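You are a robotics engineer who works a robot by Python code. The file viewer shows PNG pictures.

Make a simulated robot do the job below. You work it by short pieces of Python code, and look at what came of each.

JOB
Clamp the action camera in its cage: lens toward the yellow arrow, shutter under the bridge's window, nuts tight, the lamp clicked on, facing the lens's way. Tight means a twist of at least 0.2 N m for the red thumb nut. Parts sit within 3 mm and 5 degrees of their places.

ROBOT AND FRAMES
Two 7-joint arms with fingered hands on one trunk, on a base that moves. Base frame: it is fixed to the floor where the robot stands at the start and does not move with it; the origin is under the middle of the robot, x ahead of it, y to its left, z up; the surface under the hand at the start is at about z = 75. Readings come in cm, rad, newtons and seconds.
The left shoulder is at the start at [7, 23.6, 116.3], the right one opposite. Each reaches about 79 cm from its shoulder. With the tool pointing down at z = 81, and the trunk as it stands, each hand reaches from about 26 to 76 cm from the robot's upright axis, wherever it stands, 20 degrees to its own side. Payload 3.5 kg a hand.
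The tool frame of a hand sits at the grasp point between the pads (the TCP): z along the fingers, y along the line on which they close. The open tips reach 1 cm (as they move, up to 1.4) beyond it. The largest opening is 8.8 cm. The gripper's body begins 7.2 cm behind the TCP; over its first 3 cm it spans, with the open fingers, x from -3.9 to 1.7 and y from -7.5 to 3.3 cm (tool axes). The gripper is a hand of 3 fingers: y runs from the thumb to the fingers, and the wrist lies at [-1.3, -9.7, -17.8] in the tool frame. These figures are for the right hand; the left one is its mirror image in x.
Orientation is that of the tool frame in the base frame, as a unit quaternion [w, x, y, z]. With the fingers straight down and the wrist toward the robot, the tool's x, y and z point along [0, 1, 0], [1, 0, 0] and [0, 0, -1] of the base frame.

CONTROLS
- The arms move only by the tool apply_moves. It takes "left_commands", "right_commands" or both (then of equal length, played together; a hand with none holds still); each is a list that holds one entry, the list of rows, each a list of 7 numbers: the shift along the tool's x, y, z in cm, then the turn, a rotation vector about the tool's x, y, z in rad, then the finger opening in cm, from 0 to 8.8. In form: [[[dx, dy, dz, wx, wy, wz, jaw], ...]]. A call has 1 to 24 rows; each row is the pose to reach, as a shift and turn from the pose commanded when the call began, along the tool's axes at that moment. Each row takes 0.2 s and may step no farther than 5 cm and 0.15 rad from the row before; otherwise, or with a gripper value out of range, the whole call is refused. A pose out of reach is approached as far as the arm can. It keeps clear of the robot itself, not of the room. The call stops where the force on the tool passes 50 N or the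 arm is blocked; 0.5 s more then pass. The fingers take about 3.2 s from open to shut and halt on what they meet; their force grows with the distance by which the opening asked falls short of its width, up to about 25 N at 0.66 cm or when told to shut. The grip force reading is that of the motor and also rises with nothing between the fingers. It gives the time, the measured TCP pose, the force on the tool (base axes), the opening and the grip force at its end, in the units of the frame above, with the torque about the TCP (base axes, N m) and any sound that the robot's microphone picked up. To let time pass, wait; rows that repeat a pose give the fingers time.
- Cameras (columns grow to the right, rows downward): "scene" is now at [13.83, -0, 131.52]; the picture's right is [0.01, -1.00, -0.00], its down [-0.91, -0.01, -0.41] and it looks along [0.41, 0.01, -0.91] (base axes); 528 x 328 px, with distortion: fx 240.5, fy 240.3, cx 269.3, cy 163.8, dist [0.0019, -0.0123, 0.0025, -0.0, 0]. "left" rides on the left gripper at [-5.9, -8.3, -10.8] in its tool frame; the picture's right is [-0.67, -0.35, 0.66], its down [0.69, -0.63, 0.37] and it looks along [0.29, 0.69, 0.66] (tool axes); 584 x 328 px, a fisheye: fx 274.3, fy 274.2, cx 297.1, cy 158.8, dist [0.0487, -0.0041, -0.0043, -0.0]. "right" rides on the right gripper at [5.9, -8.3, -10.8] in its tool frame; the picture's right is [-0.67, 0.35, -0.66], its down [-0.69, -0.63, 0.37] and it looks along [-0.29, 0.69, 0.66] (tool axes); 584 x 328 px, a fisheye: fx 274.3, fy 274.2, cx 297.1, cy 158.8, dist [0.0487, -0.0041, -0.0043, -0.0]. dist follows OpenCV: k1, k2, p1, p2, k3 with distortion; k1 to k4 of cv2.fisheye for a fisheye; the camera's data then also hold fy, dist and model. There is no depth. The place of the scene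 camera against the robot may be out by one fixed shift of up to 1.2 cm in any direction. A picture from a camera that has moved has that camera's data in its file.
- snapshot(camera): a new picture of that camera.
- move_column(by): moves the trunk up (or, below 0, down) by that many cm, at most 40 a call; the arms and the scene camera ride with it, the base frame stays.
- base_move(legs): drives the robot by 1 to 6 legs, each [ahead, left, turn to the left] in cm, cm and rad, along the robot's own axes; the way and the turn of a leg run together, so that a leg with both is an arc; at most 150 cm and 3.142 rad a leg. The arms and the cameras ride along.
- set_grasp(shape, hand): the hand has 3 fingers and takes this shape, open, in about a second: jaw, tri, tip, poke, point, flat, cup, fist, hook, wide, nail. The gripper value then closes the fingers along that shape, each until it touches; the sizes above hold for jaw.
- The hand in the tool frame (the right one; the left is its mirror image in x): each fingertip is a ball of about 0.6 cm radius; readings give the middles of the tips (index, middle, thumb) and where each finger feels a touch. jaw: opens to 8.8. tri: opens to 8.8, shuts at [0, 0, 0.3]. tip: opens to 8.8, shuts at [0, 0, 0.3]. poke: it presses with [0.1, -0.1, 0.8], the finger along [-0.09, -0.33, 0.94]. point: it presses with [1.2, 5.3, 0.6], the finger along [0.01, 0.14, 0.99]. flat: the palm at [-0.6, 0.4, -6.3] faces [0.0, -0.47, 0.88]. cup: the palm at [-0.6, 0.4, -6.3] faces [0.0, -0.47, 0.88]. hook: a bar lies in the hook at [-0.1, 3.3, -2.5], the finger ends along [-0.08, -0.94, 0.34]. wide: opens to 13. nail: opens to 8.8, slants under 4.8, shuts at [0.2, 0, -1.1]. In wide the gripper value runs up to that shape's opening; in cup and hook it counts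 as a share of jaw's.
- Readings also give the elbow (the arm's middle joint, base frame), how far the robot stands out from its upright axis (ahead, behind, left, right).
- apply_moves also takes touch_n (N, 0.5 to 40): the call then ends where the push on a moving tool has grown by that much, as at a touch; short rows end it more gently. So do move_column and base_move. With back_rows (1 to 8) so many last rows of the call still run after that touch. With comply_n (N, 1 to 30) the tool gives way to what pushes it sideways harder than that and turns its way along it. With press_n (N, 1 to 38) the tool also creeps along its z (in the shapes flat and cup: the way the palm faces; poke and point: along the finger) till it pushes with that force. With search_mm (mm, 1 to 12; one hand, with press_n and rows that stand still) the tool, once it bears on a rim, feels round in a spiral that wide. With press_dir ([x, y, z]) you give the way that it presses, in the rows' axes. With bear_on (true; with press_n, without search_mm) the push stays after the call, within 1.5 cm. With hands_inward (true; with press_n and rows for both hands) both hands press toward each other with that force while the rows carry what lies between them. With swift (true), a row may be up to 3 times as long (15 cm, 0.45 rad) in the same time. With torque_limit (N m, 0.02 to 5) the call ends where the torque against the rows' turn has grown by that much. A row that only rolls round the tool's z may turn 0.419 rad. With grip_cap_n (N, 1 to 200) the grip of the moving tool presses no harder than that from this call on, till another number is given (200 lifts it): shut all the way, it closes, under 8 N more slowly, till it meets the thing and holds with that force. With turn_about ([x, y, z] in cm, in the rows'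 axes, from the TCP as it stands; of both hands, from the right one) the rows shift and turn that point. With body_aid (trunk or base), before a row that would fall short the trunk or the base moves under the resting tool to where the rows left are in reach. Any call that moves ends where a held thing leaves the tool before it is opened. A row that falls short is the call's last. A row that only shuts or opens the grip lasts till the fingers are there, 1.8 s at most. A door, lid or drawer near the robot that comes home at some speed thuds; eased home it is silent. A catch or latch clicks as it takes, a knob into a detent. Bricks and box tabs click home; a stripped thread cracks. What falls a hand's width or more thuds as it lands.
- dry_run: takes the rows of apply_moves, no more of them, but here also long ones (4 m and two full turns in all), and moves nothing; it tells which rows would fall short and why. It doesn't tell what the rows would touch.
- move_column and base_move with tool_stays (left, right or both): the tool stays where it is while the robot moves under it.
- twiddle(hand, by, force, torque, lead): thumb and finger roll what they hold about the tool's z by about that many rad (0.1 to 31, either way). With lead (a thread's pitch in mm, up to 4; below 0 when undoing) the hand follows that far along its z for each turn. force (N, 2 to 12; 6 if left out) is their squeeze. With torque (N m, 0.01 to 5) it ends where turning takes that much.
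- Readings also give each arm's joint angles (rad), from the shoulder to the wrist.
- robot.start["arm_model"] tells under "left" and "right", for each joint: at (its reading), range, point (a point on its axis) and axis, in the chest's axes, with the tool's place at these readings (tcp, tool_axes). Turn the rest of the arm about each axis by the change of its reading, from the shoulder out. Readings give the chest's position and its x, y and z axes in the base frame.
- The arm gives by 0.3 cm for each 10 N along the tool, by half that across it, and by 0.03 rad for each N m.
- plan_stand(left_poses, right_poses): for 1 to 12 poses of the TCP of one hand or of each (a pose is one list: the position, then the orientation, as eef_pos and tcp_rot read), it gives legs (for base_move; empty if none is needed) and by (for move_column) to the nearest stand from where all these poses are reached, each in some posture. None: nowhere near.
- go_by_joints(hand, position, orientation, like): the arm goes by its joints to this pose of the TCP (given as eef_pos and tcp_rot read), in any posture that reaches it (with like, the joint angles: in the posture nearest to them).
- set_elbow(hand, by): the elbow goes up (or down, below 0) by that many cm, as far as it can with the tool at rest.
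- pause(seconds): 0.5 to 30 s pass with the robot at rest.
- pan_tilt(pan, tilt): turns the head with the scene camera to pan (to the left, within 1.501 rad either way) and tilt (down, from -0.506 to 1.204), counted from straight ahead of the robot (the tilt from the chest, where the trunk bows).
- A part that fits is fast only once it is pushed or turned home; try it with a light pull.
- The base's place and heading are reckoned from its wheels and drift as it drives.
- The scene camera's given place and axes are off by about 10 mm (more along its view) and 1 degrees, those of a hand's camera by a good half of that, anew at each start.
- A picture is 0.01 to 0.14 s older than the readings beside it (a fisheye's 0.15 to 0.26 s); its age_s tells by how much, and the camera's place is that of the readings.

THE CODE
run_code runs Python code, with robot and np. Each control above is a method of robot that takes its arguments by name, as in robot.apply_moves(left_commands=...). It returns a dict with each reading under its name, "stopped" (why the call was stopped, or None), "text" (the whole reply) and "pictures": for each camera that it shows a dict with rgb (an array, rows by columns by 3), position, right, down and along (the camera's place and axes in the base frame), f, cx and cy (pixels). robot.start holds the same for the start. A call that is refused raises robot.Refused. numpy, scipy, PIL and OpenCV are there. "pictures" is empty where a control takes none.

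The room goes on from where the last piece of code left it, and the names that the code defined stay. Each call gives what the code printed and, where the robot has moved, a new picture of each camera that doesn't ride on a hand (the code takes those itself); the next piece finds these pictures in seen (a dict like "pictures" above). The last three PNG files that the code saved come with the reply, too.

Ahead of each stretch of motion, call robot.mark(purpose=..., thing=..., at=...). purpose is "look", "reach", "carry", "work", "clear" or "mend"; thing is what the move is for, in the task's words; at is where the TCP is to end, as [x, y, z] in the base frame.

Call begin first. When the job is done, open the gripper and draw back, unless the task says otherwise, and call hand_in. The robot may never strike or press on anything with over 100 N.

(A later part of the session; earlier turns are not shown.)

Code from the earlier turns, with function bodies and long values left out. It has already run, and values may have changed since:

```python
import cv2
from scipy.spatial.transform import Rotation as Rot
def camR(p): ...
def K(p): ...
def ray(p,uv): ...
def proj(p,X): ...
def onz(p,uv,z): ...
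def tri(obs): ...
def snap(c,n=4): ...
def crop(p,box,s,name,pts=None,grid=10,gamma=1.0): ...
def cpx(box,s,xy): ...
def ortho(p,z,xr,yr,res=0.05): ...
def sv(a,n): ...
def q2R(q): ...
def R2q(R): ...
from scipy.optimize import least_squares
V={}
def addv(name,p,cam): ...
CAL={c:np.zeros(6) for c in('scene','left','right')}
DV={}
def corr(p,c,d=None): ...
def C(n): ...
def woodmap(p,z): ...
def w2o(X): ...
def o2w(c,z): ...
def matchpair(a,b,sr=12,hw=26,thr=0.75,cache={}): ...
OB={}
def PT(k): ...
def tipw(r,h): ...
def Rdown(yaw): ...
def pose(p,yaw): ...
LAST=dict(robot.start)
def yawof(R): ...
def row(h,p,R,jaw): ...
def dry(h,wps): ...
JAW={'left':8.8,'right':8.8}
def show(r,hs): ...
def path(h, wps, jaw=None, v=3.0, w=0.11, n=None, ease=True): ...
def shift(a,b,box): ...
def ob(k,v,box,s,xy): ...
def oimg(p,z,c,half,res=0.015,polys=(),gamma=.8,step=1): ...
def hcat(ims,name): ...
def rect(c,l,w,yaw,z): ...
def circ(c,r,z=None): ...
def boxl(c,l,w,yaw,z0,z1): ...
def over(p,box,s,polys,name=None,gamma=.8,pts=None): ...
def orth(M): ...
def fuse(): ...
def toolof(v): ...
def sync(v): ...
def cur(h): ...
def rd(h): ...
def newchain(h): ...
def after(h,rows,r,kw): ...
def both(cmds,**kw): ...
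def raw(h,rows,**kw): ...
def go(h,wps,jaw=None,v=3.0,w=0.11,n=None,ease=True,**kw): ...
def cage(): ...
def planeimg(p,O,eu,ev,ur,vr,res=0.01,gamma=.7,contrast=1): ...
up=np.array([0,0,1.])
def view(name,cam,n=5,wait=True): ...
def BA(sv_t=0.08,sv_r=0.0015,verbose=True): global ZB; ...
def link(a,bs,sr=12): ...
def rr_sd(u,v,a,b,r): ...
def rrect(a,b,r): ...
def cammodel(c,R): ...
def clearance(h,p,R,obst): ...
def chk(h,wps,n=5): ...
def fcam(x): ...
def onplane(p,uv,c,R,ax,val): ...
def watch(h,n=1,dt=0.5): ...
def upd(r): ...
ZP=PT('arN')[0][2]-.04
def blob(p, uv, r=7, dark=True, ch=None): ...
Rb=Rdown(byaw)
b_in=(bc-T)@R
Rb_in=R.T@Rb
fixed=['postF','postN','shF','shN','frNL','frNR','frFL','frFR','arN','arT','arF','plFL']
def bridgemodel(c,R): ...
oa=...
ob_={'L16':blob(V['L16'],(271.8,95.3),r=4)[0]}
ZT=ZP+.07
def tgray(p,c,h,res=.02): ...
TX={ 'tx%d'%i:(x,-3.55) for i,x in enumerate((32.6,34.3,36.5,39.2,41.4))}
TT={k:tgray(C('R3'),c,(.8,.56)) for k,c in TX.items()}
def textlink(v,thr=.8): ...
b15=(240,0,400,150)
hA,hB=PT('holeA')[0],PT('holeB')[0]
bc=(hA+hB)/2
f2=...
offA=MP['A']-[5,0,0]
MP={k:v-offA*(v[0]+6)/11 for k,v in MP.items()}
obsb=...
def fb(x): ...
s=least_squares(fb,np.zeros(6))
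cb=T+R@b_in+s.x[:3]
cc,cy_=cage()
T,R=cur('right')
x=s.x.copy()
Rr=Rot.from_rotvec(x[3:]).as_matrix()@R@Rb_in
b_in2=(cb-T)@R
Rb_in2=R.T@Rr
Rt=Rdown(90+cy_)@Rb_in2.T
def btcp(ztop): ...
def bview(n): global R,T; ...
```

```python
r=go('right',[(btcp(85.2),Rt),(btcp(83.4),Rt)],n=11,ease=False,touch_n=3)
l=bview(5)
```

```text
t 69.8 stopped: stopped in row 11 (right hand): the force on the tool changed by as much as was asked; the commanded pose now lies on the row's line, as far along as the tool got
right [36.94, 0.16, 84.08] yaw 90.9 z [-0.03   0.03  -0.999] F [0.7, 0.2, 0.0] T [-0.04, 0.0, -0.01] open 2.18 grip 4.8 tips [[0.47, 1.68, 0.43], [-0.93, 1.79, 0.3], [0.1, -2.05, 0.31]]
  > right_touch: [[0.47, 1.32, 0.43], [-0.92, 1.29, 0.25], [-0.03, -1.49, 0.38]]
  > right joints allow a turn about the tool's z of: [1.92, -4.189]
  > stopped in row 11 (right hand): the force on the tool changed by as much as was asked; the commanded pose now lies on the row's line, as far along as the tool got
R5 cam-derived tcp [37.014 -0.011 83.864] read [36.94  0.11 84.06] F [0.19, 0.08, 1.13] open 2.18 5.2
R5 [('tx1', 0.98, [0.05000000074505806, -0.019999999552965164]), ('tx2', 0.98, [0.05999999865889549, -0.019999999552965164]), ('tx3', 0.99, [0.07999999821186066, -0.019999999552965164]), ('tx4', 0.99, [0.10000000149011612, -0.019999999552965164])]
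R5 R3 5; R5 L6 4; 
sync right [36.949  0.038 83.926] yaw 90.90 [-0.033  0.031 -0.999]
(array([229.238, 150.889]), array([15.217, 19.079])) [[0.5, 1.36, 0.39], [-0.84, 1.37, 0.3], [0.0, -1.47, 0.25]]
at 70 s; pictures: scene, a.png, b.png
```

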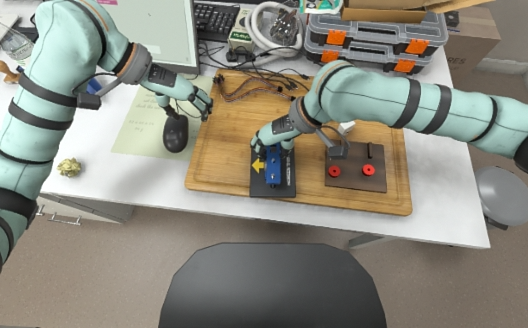

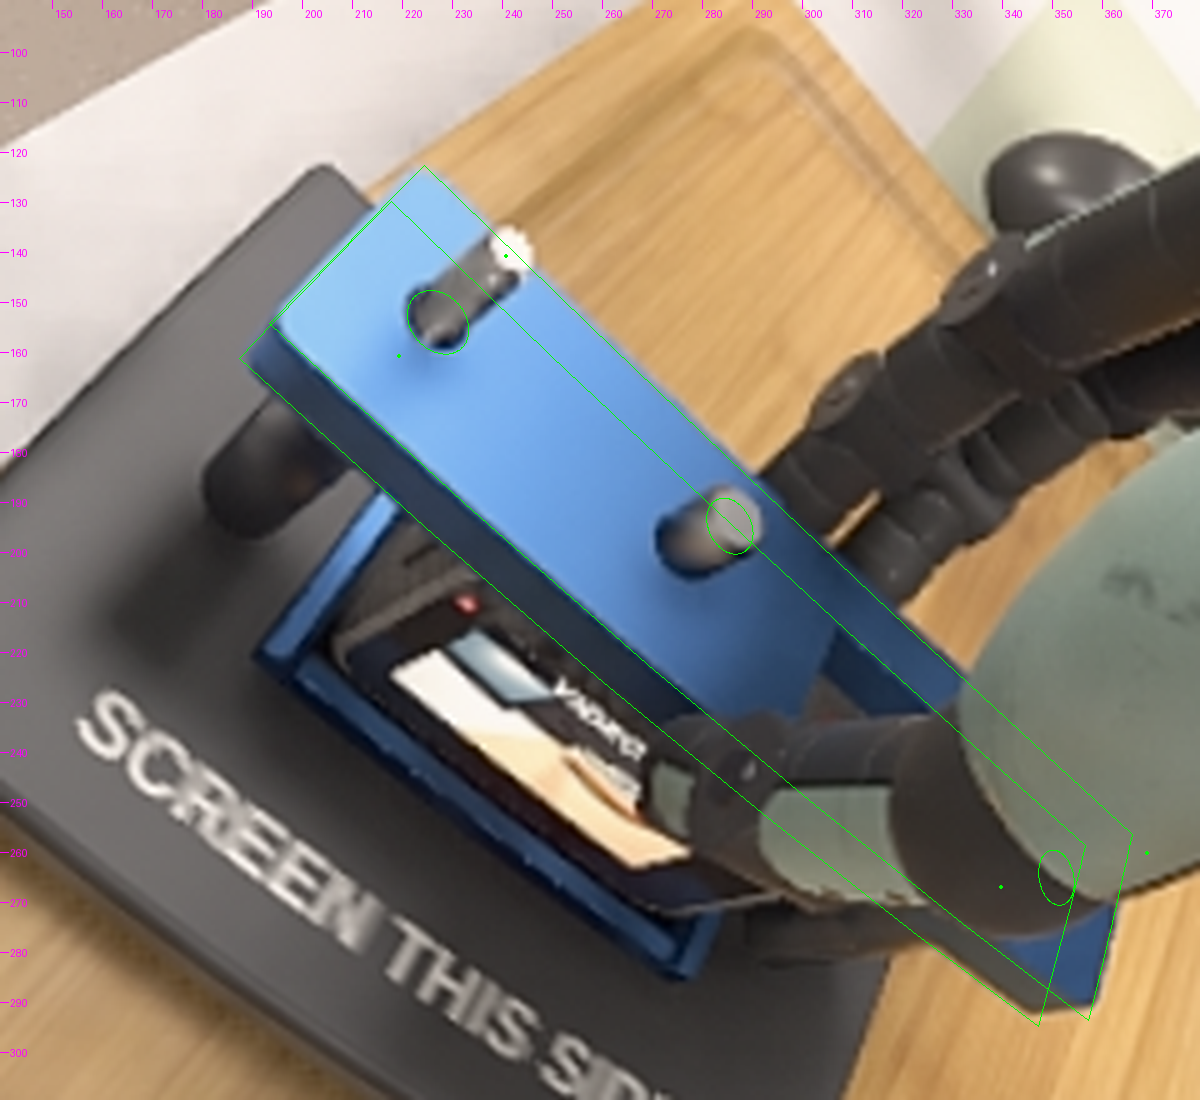

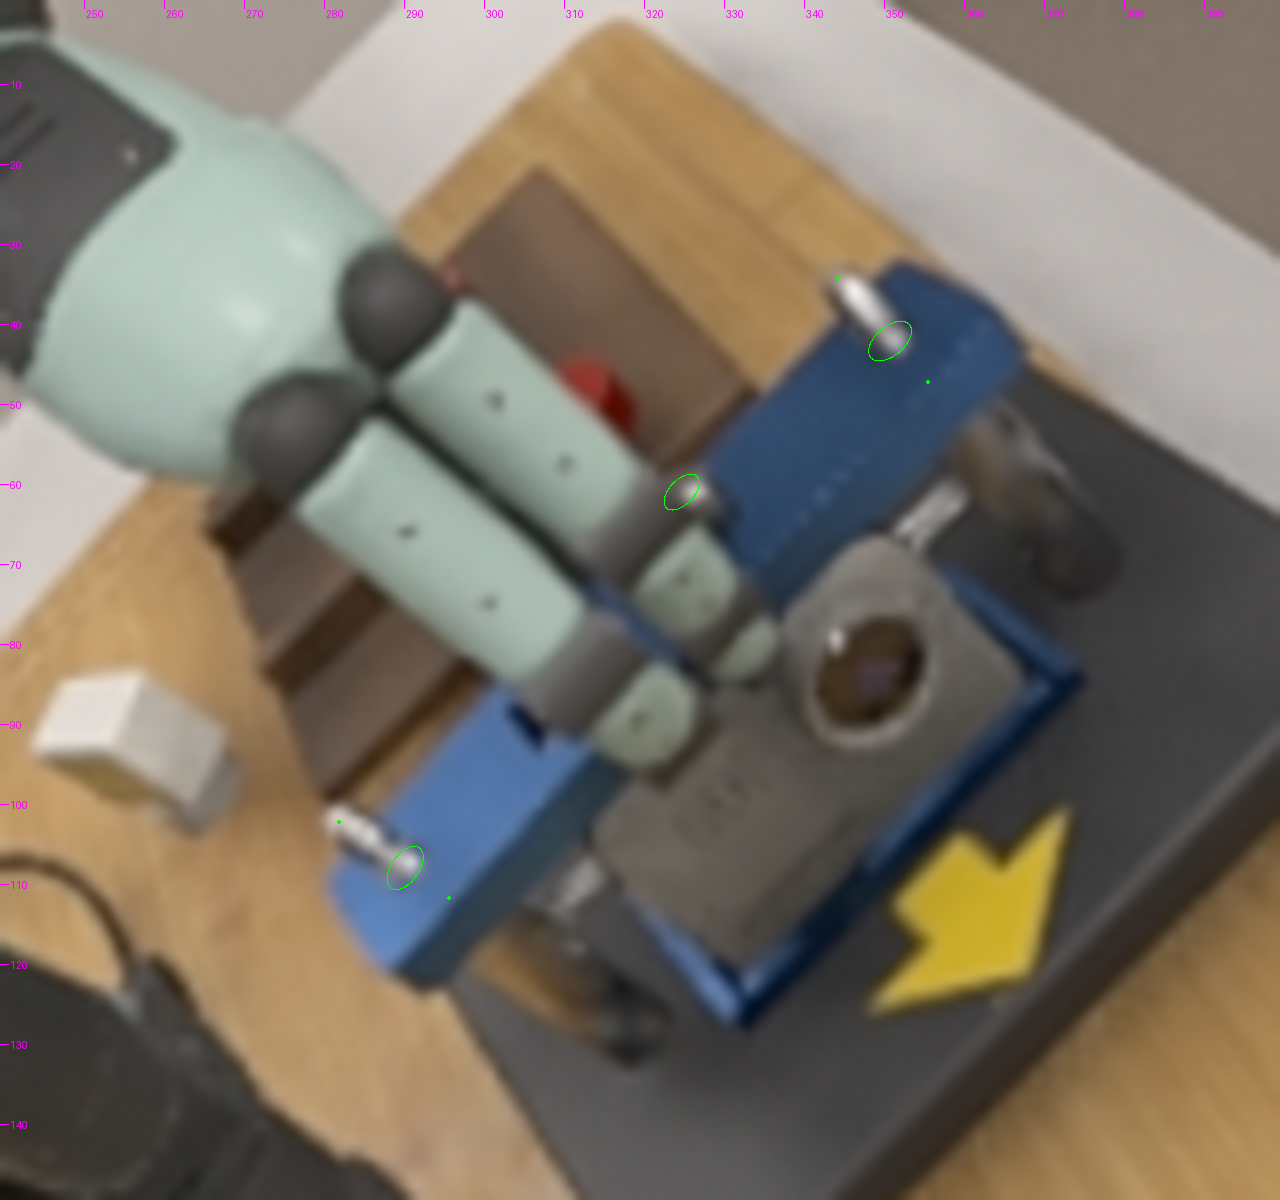

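```python
OB['postN']['R5']=cpx((140,90),5,(511,249))
n1=PT('nut1')[0];n2=PT('nut2')[0]
T,R=cur('right')
robot.mark(purpose='clear',thing='bridge',at=[float(a) for a in T+[0,0,3.5]])
r=raw('right',[[0,0,0,0,0,0,4.6]])
robot.mark(purpose='reach',thing='red thumb nut',at=[float(n1[0]),float(n1[1]),78.7])
r=go('right',[(T+[0,-.1,3],90),([36.2,-7,87],90),([n1[0],n1[1]+.5,84],90),([n1[0],n1[1],81.5],90)],v=2.2,jaw=7)
r=upd(robot.set_grasp(shape='tip',hand='right'));show(r,['right']);JAW['right']=8.8
view('R6','right');view('S17','scene',wait=False);textlink('R6');link('R6',['R1','R3','L15']);link('S17',['S0']);BA();sync('R6')
over(C('R6'),(0,0,584,328),2.5,[],'a.png',pts=[PT(k)[0] for k in fixed+['nut1','nut2']])
over(C('S17'),(235,110,315,200),12,[],'c.png',pts=[PT(k)[0] for k in fixed[:4]])
pn=PT('postN')[0];d=C('L9')['position']-pn;d[2]=0;d/=np.linalg.norm(d)
hcat([planeimg(C('L9'),pn+.3*d,np.cross(up,d),up,(-1,1),(-2.6,.5),res=.004,contrast=2),oimg(C('R6'),n1[2],n1,2,res=.006)],'b.png')
```

```text
t 71.6 stopped: None
right [36.99, 0.13, 83.81] yaw 90.9 z [-0.03   0.03  -0.999] F [-0.2, 0.3, -0.1] T [-0.03, -0.06, 0.0] open 4.56 grip 0.0 tips [[0.5, 2.92, 0.27], [-0.93, 2.89, 0.34], [-0.07, -2.94, 0.29]]
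  > left_mean force: [-0.03, 0.09, 0.16]
  > right_mean force: [-0.2, 0.02, 0.14]
  > right joints allow a turn about the tool's z of: [1.92, -4.189]
  est [36.949  0.038 83.926] reading-est [ 0.041  0.092 -0.116]
t 74.2 stopped: None
right [35.49, -14.07, 81.54] yaw 90.0 z [ 0.004  0.002 -1.   ] F [-0.7, 0.3, -0.6] T [-0.01, 0.0, -0.01] open 7.16 grip 0.1 tips [[0.51, 4.07, 0.3], [-0.92, 4.06, 0.24], [0.08, -4.14, 0.27]]
  > right joints allow a turn about the tool's z of: [2.618, -4.014]
  est [ 35.413 -13.996  81.5  ] reading-est [ 0.077 -0.074  0.04 ]
t 75.1 stopped: None
right [35.49, -14.06, 81.58] yaw 90.0 z [ 0.006  0.002 -1.   ] F [-0.4, -0.2, -0.3] T [0.0, 0.01, -0.02] open 8.53 grip 0.1 tips [[0.06, 4.81, 0.22], [-0.76, -0.33, -3.59], [0.04, -5.06, 0.06]]
R6 cam-derived tcp [ 35.48  -14.042  81.361] read [ 35.49 -14.06  81.58] F [-0.02, -0.12, -0.23] open 8.48 0.0
R6 [('tx1', 0.86, [0.07999999821186066, 0.1899999976158142]), ('tx2', 0.94, [0.09000000357627869, 0.20000000298023224])]
R6 R1 2; R6 R3 1; R6 L15 0; 
S17 S0 31; 
scene [0.029 0.055 1.815] [-0.524 -0.215  0.346] sd [0.124 0.131 0.112]
left [-0.169  0.156 -0.805] [ 0.316 -0.211  0.092] sd [0.042 0.041 0.065]
right [-0.314 -0.293 -0.132] [-0.048  0.318  0.008] sd [0.061 0.054 0.061]
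ZB 76.77 0.07 rms [(1616, 0.94, 0.16), (573, 0.35, 0.17), (12, 0.54, 0.56), (222, 0.41, 0.2)]
{'S15': [0.0, 0.0, 0.01], 'R2': [-0.02, -0.04, 0.02], 'R3': [0.06, 0.02, -0.08], 'L16': [0.0, -0.02, 0.05], 'S16': [0.01, 0.01, -0.01], 'R4': [0.04, -0.04, -0.04], 'R5': [-0.02, -0.02, 0.01], 'R6': [-0.07, 0.03, 0.02], 'S17': [0.0, -0.0, -0.0]}
sync right [ 35.45  -14.068  81.41 ] yaw 89.99 [ 0.004  0.001 -1.   ]
at 76 s; pictures: scene, a.png, c.png, b.png
```

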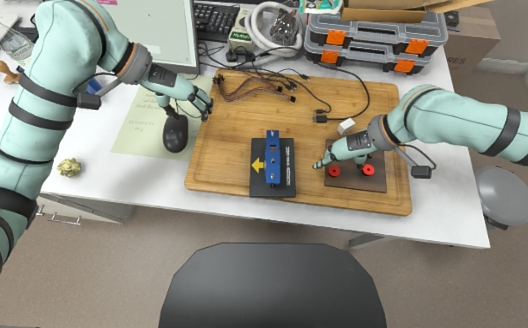

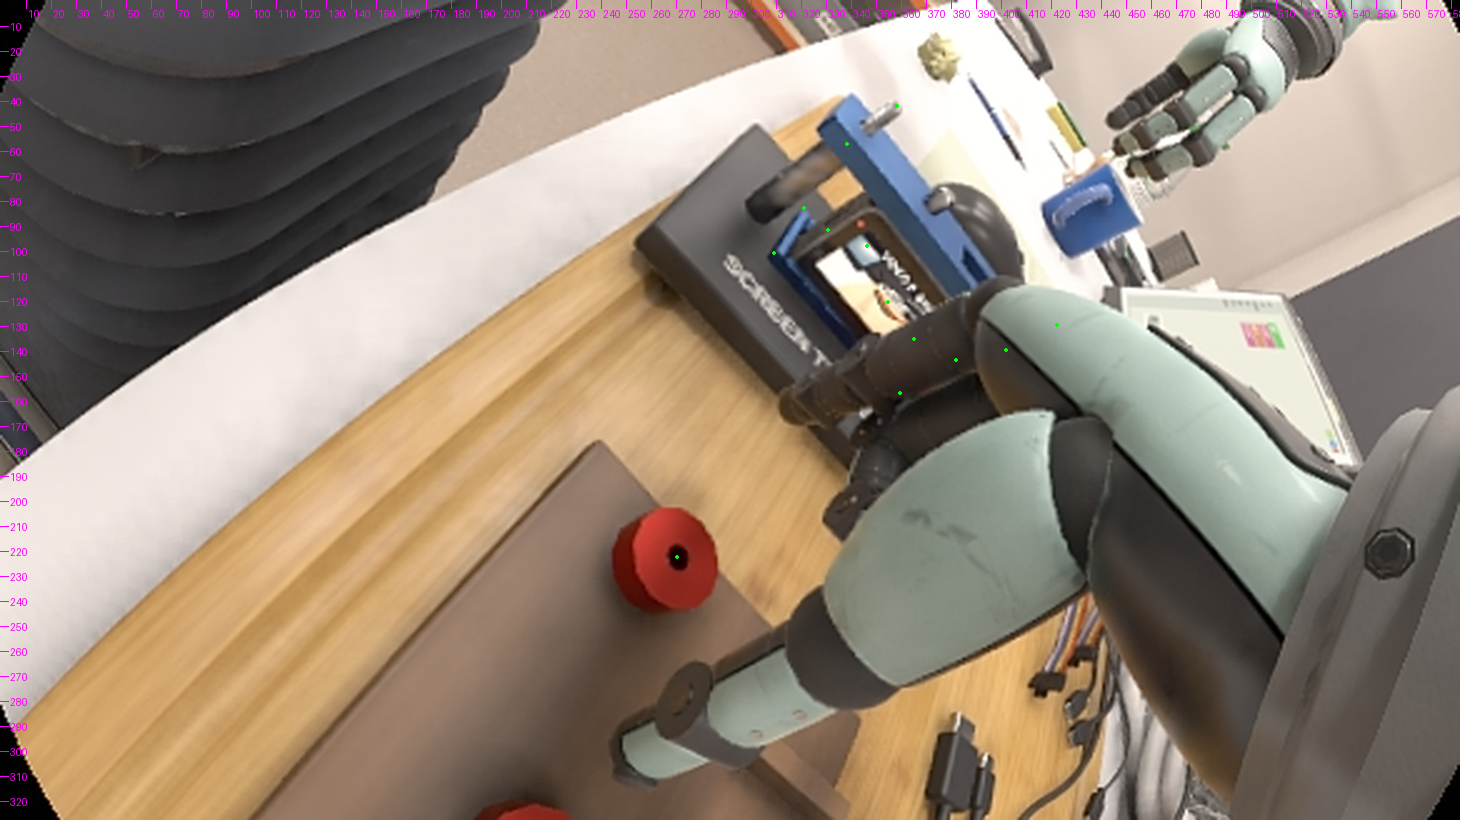

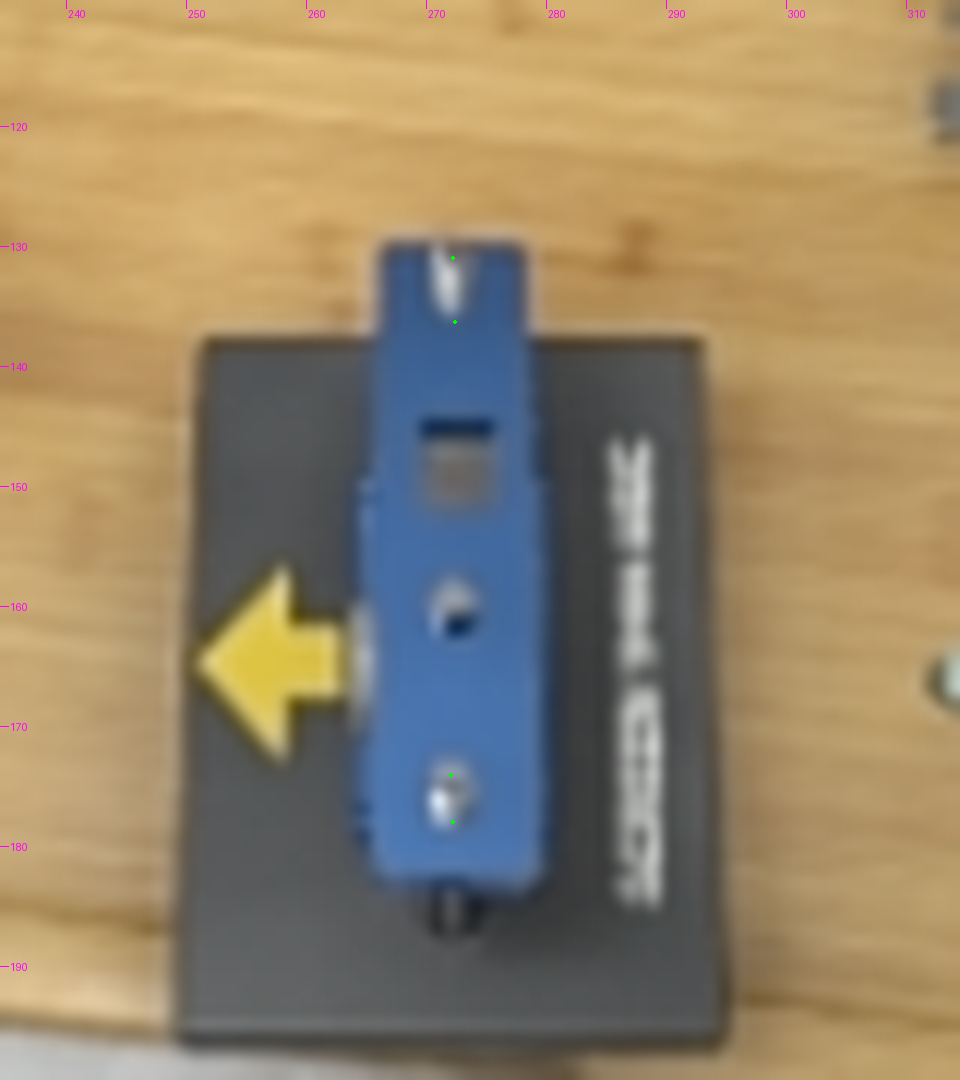

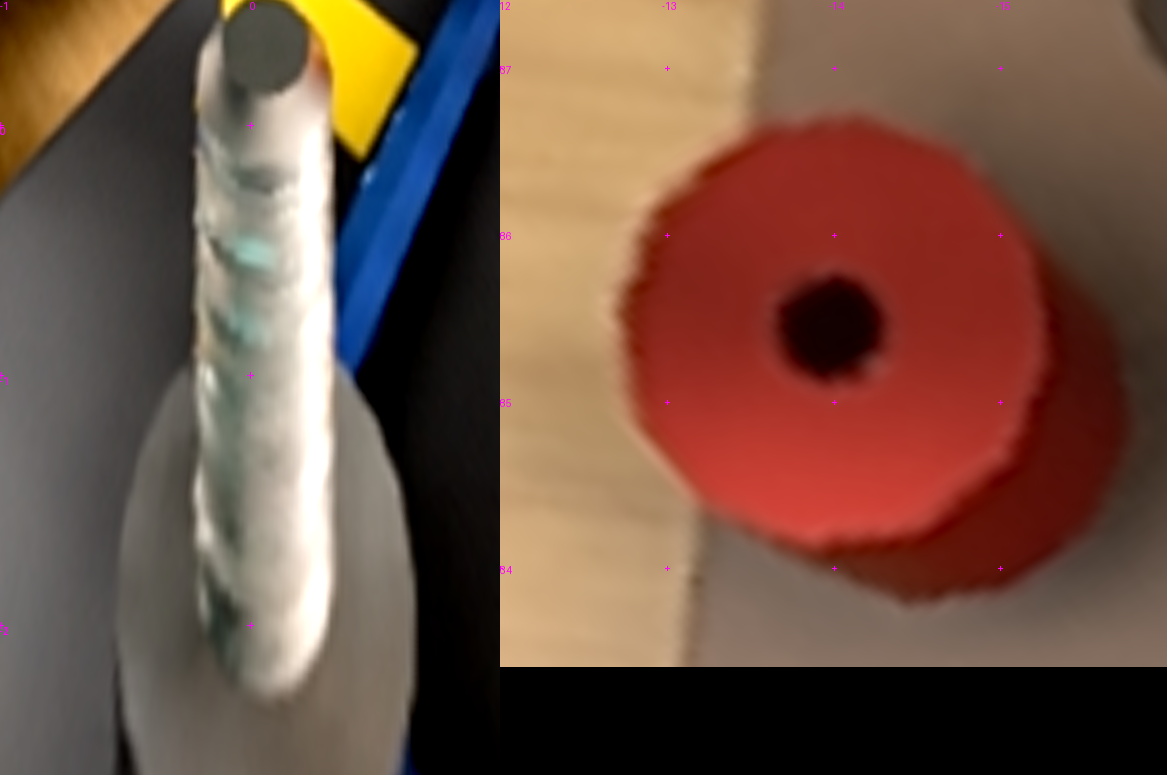

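```python
OB['nut1']['R6']=blob(V['R6'],proj(C('R6'),n1),r=8)[0];BA(verbose=False);sync('R6');n1=PT('nut1')[0];print(PT('nut1'))
robot.mark(purpose='reach',thing='red thumb nut',at=[float(n1[0]),float(n1[1]),78.7])
rows=path('right',[([n1[0],n1[1],n1[2]-.3],99)],jaw=4.2,n=7)
rows.append(rows[-1][:6]+[0])
r=raw('right',rows,grip_cap_n=4)
view('R7','right');textlink('R7');link('R7',['R6','R1']);BA(verbose=False);sync('R7');print(LAST.get('right_touch'))
def nutmodel(top,ax=np.array([0,0,1.]),h=1.6):
    Rn=Rot.align_vectors([ax],[[0,0,1]])[0].as_matrix()
    return [top+l@Rn.T for l in(circ([0,0,0],1.3),circ([0,0,0],.33),circ([0,0,-h],1.3))]
b16=(235,160,345,270)
over(C('R7'),b16,9,nutmodel(n1),'a.png')
print(blob(V['R7'],proj(C('R7'),n1),r=9),proj(C('R7'),n1))
```

```text
sync right [ 35.444 -14.066  81.405] yaw 89.98 [ 0.004  0.001 -1.   ]
(array([ 35.419, -13.987,  78.996]), [array([-0.1,  0. ]), array([ 0.3, -0. ]), array([0.2, 0.1]), array([-0.2, -0.2]), array([ 0. , -0.3]), array([ 0. , -0.2]), array([-0.1, -0.1])])
t 78.8 stopped: None
right [35.42, -13.91, 78.86] yaw 99.1 z [-0.002 -0.004 -1.   ] F [-0.1, 0.9, 0.1] T [-0.02, 0.0, 0.01] open 1.88 grip 3.7 tips [[-0.02, 1.39, 0.34], [-0.78, -0.33, -4.17], [-0.05, -1.83, 0.21]]
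  > right_touch: [[-0.02, 1.07, 0.41], -, [0.04, -1.35, 0.2]]
  > right joints allow a turn about the tool's z of: [2.793, -3.84]
  est [ 35.419 -13.987  78.696] reading-est [0.001 0.077 0.164]
R7 cam-derived tcp [ 35.458 -13.954  78.812] read [ 35.41 -13.91  78.86] F [0.23, -0.16, 0.13] open 1.76 4.0
R7 [('tx1', 0.82, [0.03999999910593033, 0.12999999523162842])]
R7 R6 5; R7 R1 0; 
sync right [ 35.43  -13.888  78.76 ] yaw 99.12 [-0.004 -0.003 -1.   ]
[[0.01, 0.97, 0.39], None, [0.04, -1.4, 0.3]]
(array([298.711, 216.196]), array([ 8.705, 12.265])) [298.834 215.216]
at 79 s; pictures: scene, a.png
```

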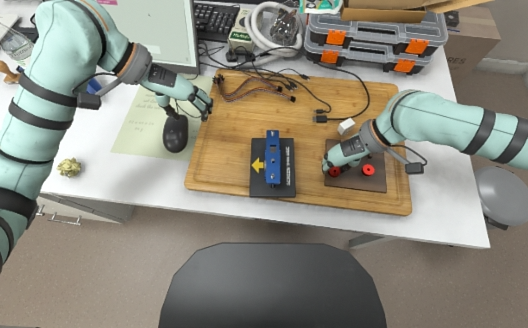

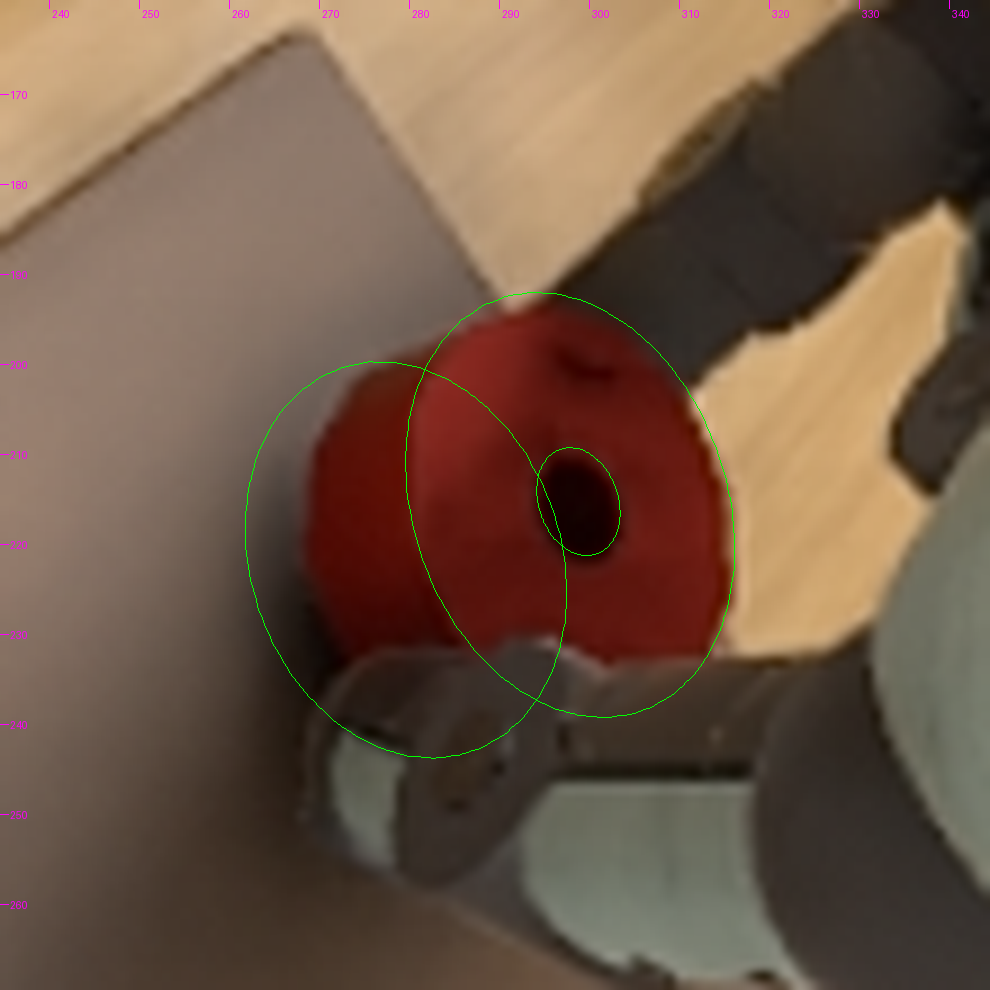

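```python
T,R=cur('right');uv0=blob(V['R7'],(298.7,216),r=9)[0];n_in=(onz(C('R7'),uv0,n1[2])-T)@R;print(n_in)
pF=(PT('postF')[0]+PT('shF')[0])/2;pN=(PT('postN')[0]+PT('shN')[0])/2;pF[2]=pN[2]=85.18
Rt=Rdown(90);t=np.r_[pF[:2],87.15]-Rt@n_in
robot.mark(purpose='carry',thing='red thumb nut',at=[float(t[0]),float(t[1]),86.0])
r=go('right',[(T+[0,0,2.2],R),([38.5,-8,86.5],94),(t+[-.3,-.8,.8],90),(t,Rt)],v=1.8)
def nview(n,post):
    global T,R
    view('R%d'%n,'right');l=snap('left');l.update({k:C('L16')[k] for k in('position','right','down','along')});textlink('R%d'%n,.9);link('R%d'%n,['R3','L6','L15']);BA(verbose=False);sync('R%d'%n)
    T,R=cur('right');top=T+R@n_in;nm=nutmodel(top,h=1.1);ax=[np.array([post-[0,0,1.3],post+[0,0,2.5]])]
    u=proj(l,post).astype(int)
    hcat([over(C('R%d'%n),(225,165,335,275),7,nm[1:2],pts=[post,post-[0,0,1.3]]),over(l,(u[0]-35,u[1]-35,u[0]+25,u[1]+25),13,nm[1:2],pts=[post,post-[0,0,1.3]])],'a.png')
    print('top',top,blob(V['R%d'%n],uv0,r=9),LAST.get('right_touch'),shift(V['L16'],l,(330,100,400,150)));return l
l=nview(8,pF)
crop(V['R8'],(0,0,584,328),2.5,'b.png',grid=20)
```

```text
[ 0.009 -0.154 -0.236]
t 82.4 stopped: None
right [41.91, 0.15, 86.95] yaw 90.2 z [ 0.  0. -1.] F [-0.4, 0.6, -0.3] T [-0.03, 0.01, 0.01] open 1.77 grip 4.2 tips [[-0.02, 1.39, 0.34], [-0.68, -0.29, -4.55], [-0.12, -1.77, 0.32]]
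  > right_touch: [[-0.06, 1.0, 0.37], -, [0.0, -1.38, 0.26]]
  > right joints allow a turn about the tool's z of: [1.92, -4.189]
  est [41.993  0.19  86.914] reading-est [-0.083 -0.04   0.036]
R8 cam-derived tcp [42.003  0.117 86.887] read [41.91  0.15 86.96] F [-0.17, -0.43, -0.44] open 1.63 3.8
R8 [('tx1', 0.98, [-0.029999999329447746, -0.03999999910593033]), ('tx2', 0.99, [-0.029999999329447746, -0.03999999910593033]), ('tx3', 0.97, [-0.03999999910593033, -0.03999999910593033]), ('tx4', 0.98, [-0.05000000074505806, -0.03999999910593033])]
R8 R3 6; R8 L6 11; R8 L15 12; 
sync right [41.993  0.126 86.97 ] yaw 90.21 [ 0.002 -0.    -1.   ]
top [41.984 -0.028 87.206] (array([298.653, 215.966]), array([ 8.412, 12.376])) [[0.0, 1.02, 0.44], None, [0.15, -1.43, 0.32]] [-0.025  0.035]
at 83 s; pictures: scene, a.png, b.png
```

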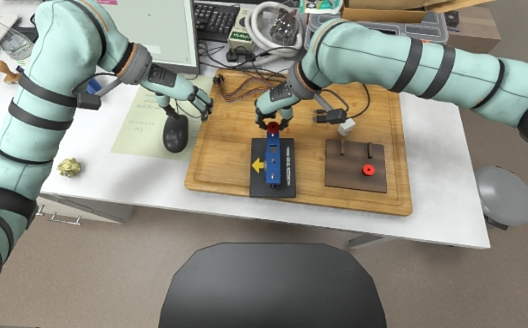

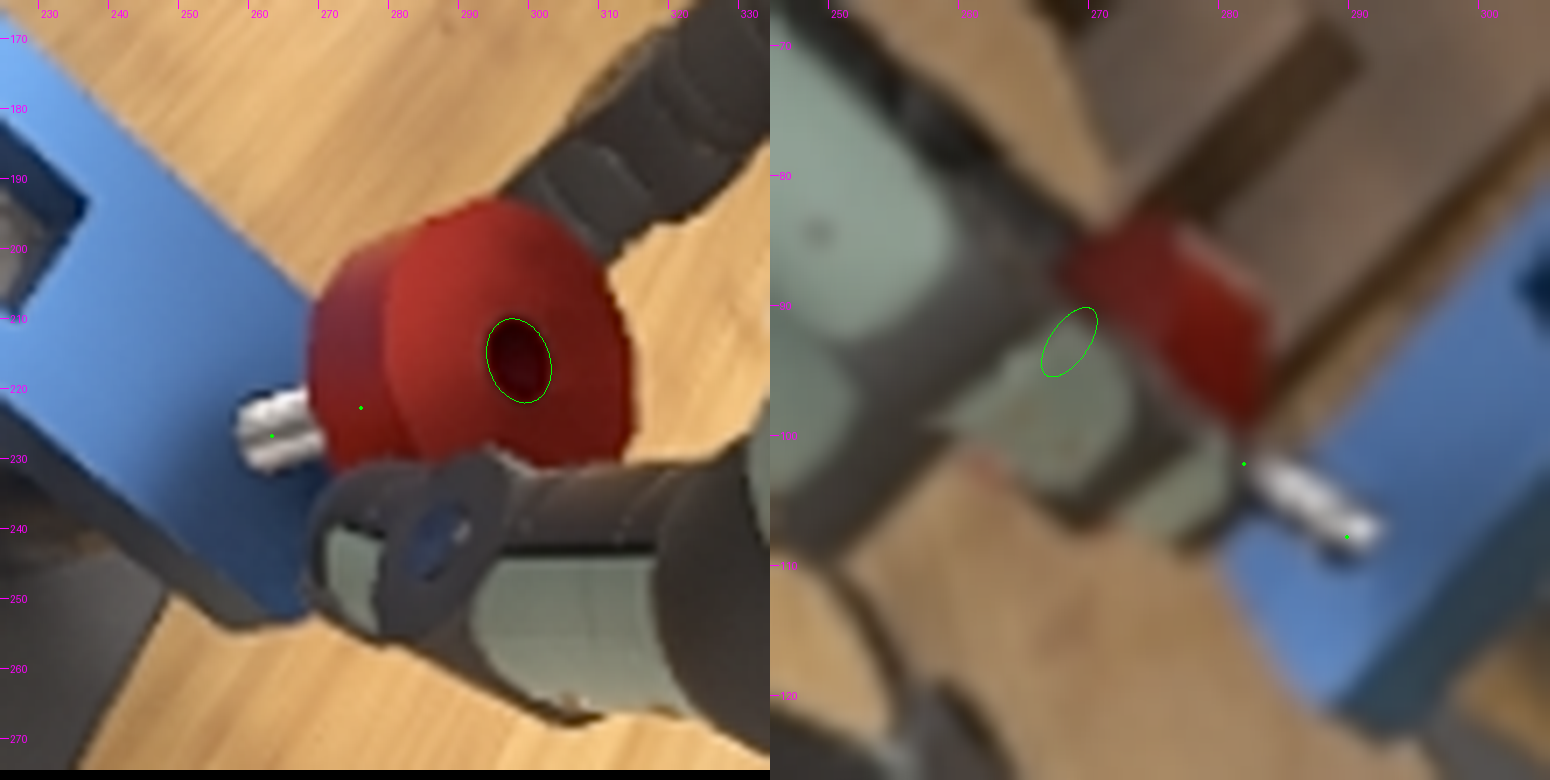

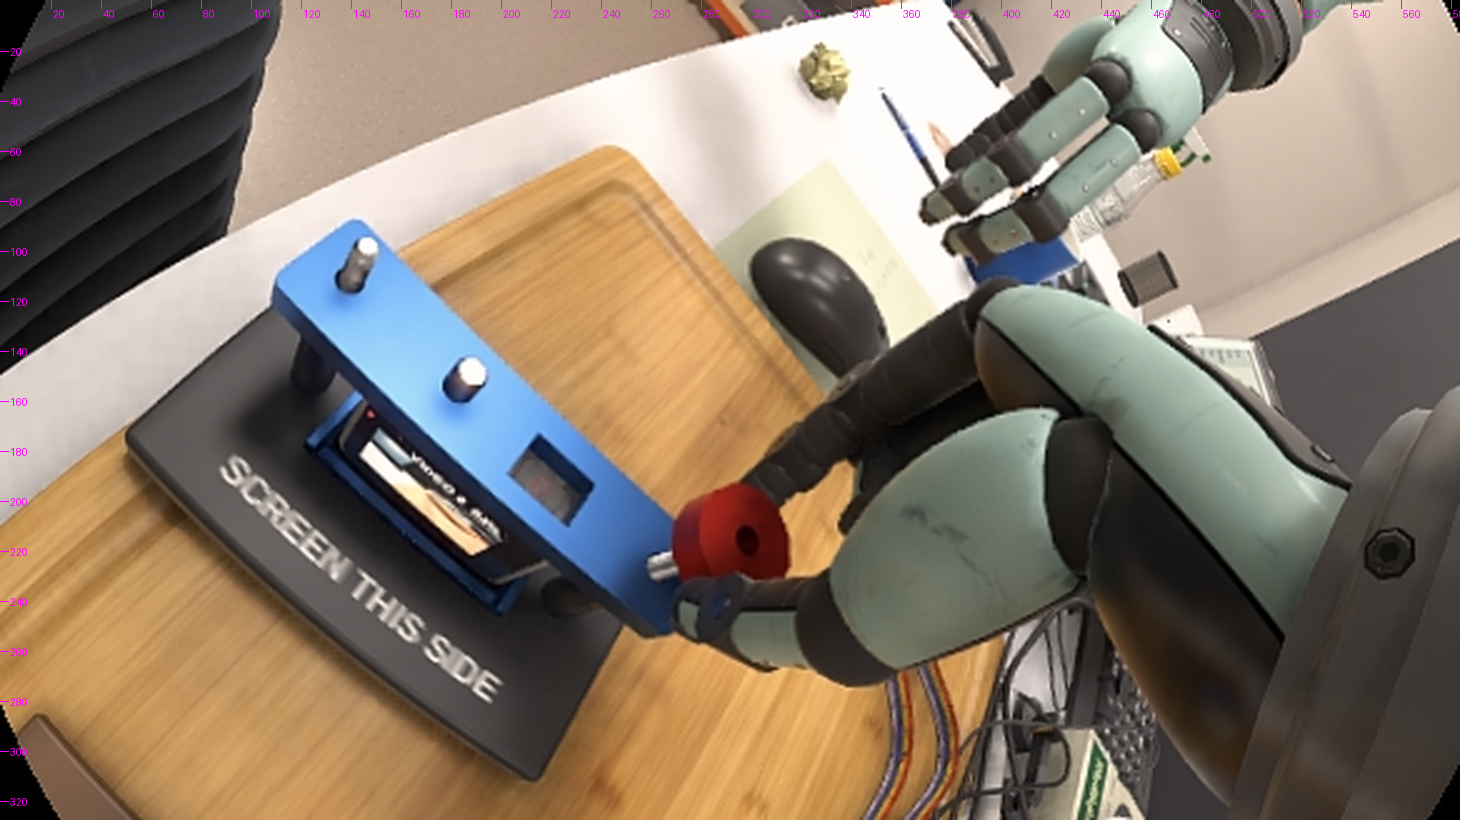

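```python
def ntcp(post,z): return np.r_[post[:2],z]-Rt@n_in
r=go('right',[(ntcp(pF,86.8),Rt),(ntcp(pF,85.6),Rt)],n=10,ease=False,touch_n=2.0)
l=nview(9,pF)
```

```text
t 85.6 stopped: stopped in row 10 (right hand): the force on the tool changed by as much as was asked; the commanded pose now lies on the row's line, as far along as the tool got
right [41.93, 0.3, 85.46] yaw 89.8 z [ 0.  0. -1.] F [0.6, -1.3, -1.2] T [-0.04, 0.02, 0.02] open 1.63 grip 4.1 tips [[-0.09, 1.4, 0.36], [-0.68, -0.29, -4.55], [-0.12, -1.77, 0.32]]
  > right_touch: [[-0.04, 1.0, 0.38], -, [0.08, -1.36, 0.28]]
  > right joints allow a turn about the tool's z of: [1.92, -4.189]
  > stopped in row 10 (right hand): the force on the tool changed by as much as was asked; the commanded pose now lies on the row's line, as far along as the tool got
R9 cam-derived tcp [41.942  0.175 85.413] read [41.94  0.3  85.46] F [-0.08, -1.71, -0.71] open 1.63 4.1
R9 [('tx1', 0.98, [-0.07999999821186066, -0.019999999552965164]), ('tx2', 0.99, [-0.07999999821186066, -0.019999999552965164]), ('tx3', 0.97, [-0.09000000357627869, -0.009999999776482582]), ('tx4', 0.98, [-0.10000000149011612, -0.009999999776482582])]
R9 R3 4; R9 L6 6; R9 L15 9; 
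sync right [42.004  0.201 85.467] yaw 89.71 [-0.    -0.001 -1.   ]
top [41.994  0.048 85.702] (array([298.015, 216.119]), array([ 8.301, 12.085])) [[0.03, 1.02, 0.37], None, [0.08, -1.41, 0.37]] [0.176 0.125]
at 86 s; pictures: scene, a.png
```

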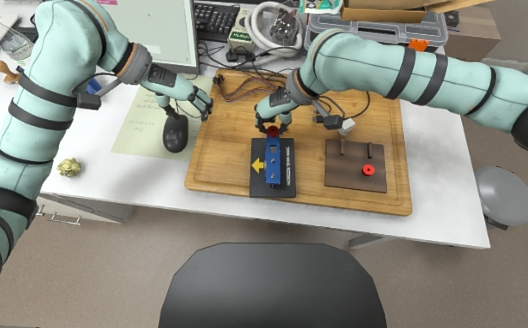

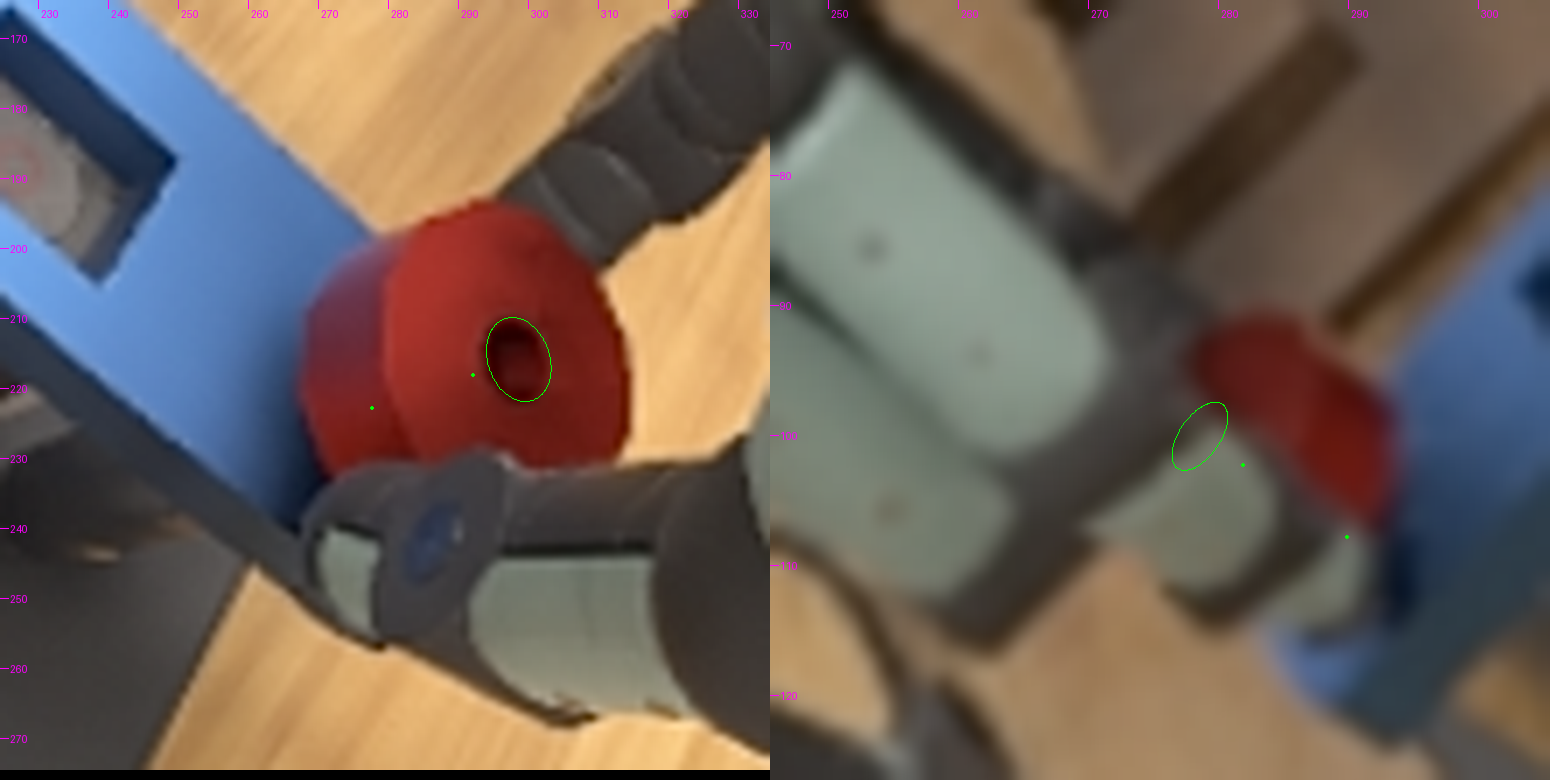

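```python
T,R=cur('right')
robot.mark(purpose='work',thing='red thumb nut',at=[float(pF[0]),float(pF[1]),84.9])
r=go('right',[([pF[0],pF[1]+.08,T[2]-.05],Rt),([pF[0],pF[1]+.05,T[2]-.5],Rt)],n=6,ease=False,touch_n=3.5)
l=nview(10,pF)
```

```text
t 87.8 stopped: stopped in row 6 (right hand): the force on the tool changed by as much as was asked; the commanded pose now lies on the row's line, as far along as the tool got
right [41.96, 0.12, 85.37] yaw 89.8 z [ 0.  0. -1.] F [-0.6, 1.7, 1.6] T [0.01, 0.03, 0.02] open 1.65 grip 4.5 tips [[0.03, 1.48, 0.36], [-0.68, -0.29, -4.55], [0.04, -1.73, 0.33]]
  > right_touch: [[-0.04, 1.1, 0.34], -, [0.09, -1.29, 0.38]]
  > right joints allow a turn about the tool's z of: [1.92, -4.014]
  > stopped in row 6 (right hand): the force on the tool changed by as much as was asked; the commanded pose now lies on the row's line, as far along as the tool got
R10 cam-derived tcp [41.899  0.044 85.31 ] read [41.96  0.12 85.37] F [0.13, 1.5, 0.52] open 1.65 4.0
R10 [('tx1', 0.97, [-0.05999999865889549, -0.09000000357627869]), ('tx2', 0.99, [-0.07000000029802322, -0.09000000357627869]), ('tx3', 0.97, [-0.07999999821186066, -0.07999999821186066]), ('tx4', 0.98, [-0.10000000149011612, -0.07999999821186066])]
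R10 R3 4; R10 L6 9; R10 L15 10; 
sync right [41.973  0.079 85.429] yaw 89.73 [ 0.    -0.001 -1.   ]
top [41.963 -0.074 85.665] (array([299.689, 214.704]), array([ 8.194, 12.16 ])) [[-0.02, 1.09, 0.42], None, [0.07, -1.28, 0.32]] [-0.055 -0.028]
at 88 s; pictures: scene, a.png
```

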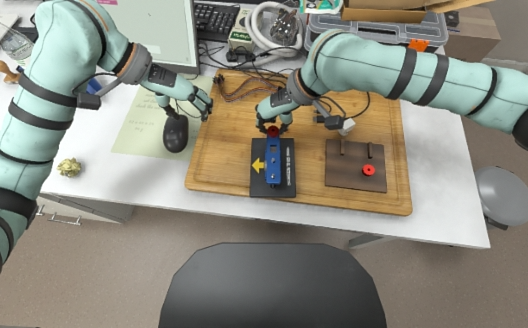

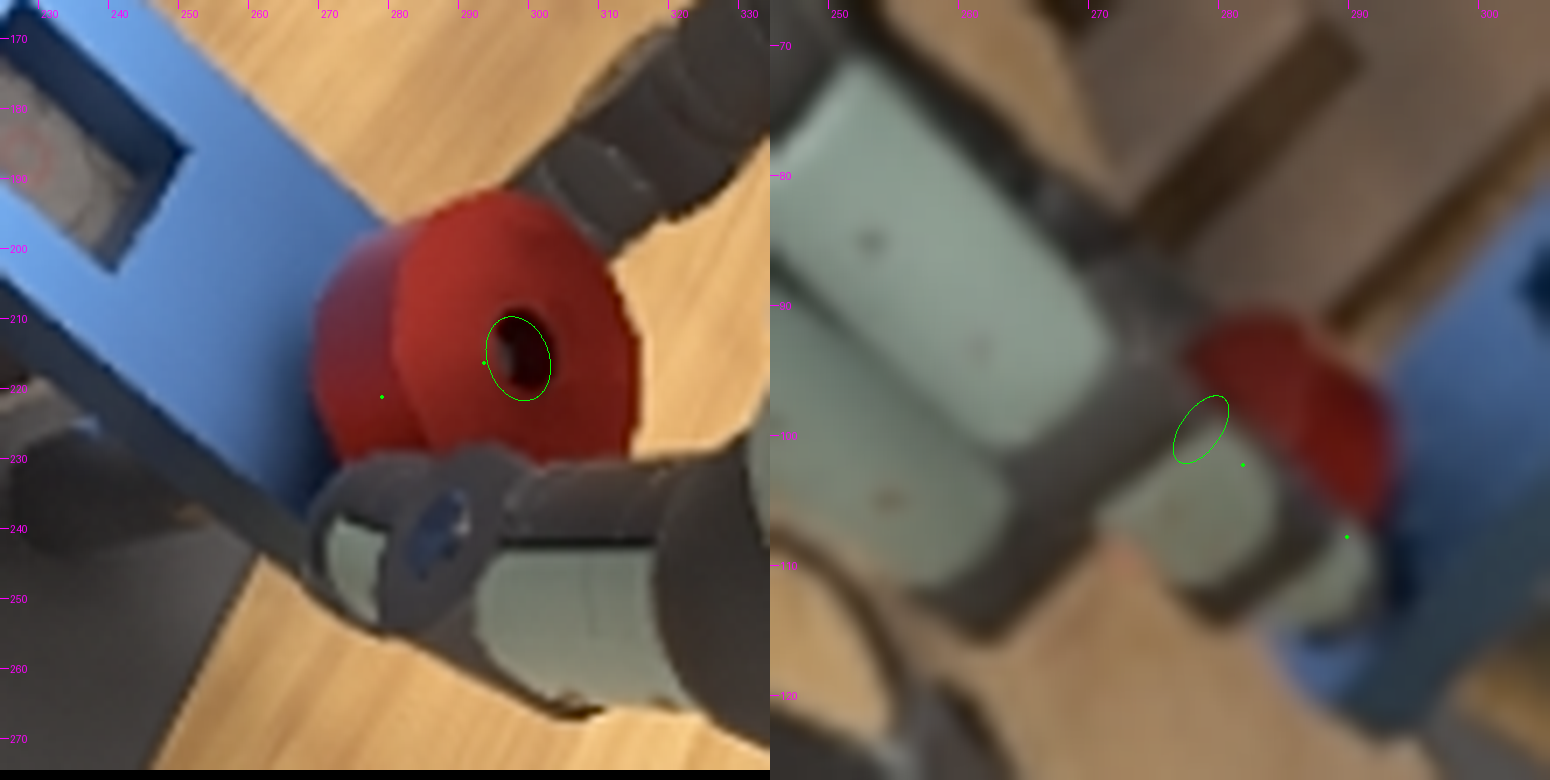

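```python
r=upd(robot.twiddle(hand='right',by=6.3,force=5,torque=0.1,lead=3));show(r,['right']);newchain('right');JAW['right']=r['right_opening']
print(r['right_joint angles'])
def nuttop(v,post,uv):
    p=C(v);zs=np.arange(84.5,87.5,.01);P=proj(p,np.c_[np.full(len(zs),post[0]),np.full(len(zs),post[1]),zs]);d=np.linalg.norm(P-uv,axis=1);return zs[d.argmin()].round(2),d.min().round(1)
l=nview(11,pF)
```

```text
t 108.8 stopped: None
right [41.97, 0.16, 85.08] yaw 89.8 z [ 0.     0.002 -1.   ] F [0.3, -0.8, -0.1] T [0.01, -0.01, -0.03] open 1.99 grip 0.1 tips [[0.63, 1.96, 0.36], [-0.71, -0.25, -4.03], [-0.61, -2.01, 0.43]]
  > fingers rolled: 6.283
  > strokes: 10
[1.117, 0.702, -1.134, 1.81, 1.686, -1.114, -0.063]
R11 cam-derived tcp [41.867 -0.042 84.997] read [41.88  0.09 85.18] F [0.12, 0.05, 0.79] open 2.96 0.1
R11 [('tx1', 0.98, [-0.11999999731779099, -0.07999999821186066]), ('tx2', 0.99, [-0.11999999731779099, -0.09000000357627869]), ('tx3', 0.97, [-0.11999999731779099, -0.07999999821186066]), ('tx4', 0.99, [-0.11999999731779099, -0.07999999821186066])]
R11 R3 5; R11 L6 6; R11 L15 8; 
sync right [41.955  0.054 85.105] yaw 89.69 [ 0.001 -0.003 -1.   ]
top [41.944 -0.099 85.341] (array([302.667, 212.796]), array([ 8.081, 11.724])) None [0.04  0.048]
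at 109 s; pictures: scene, a.png
```

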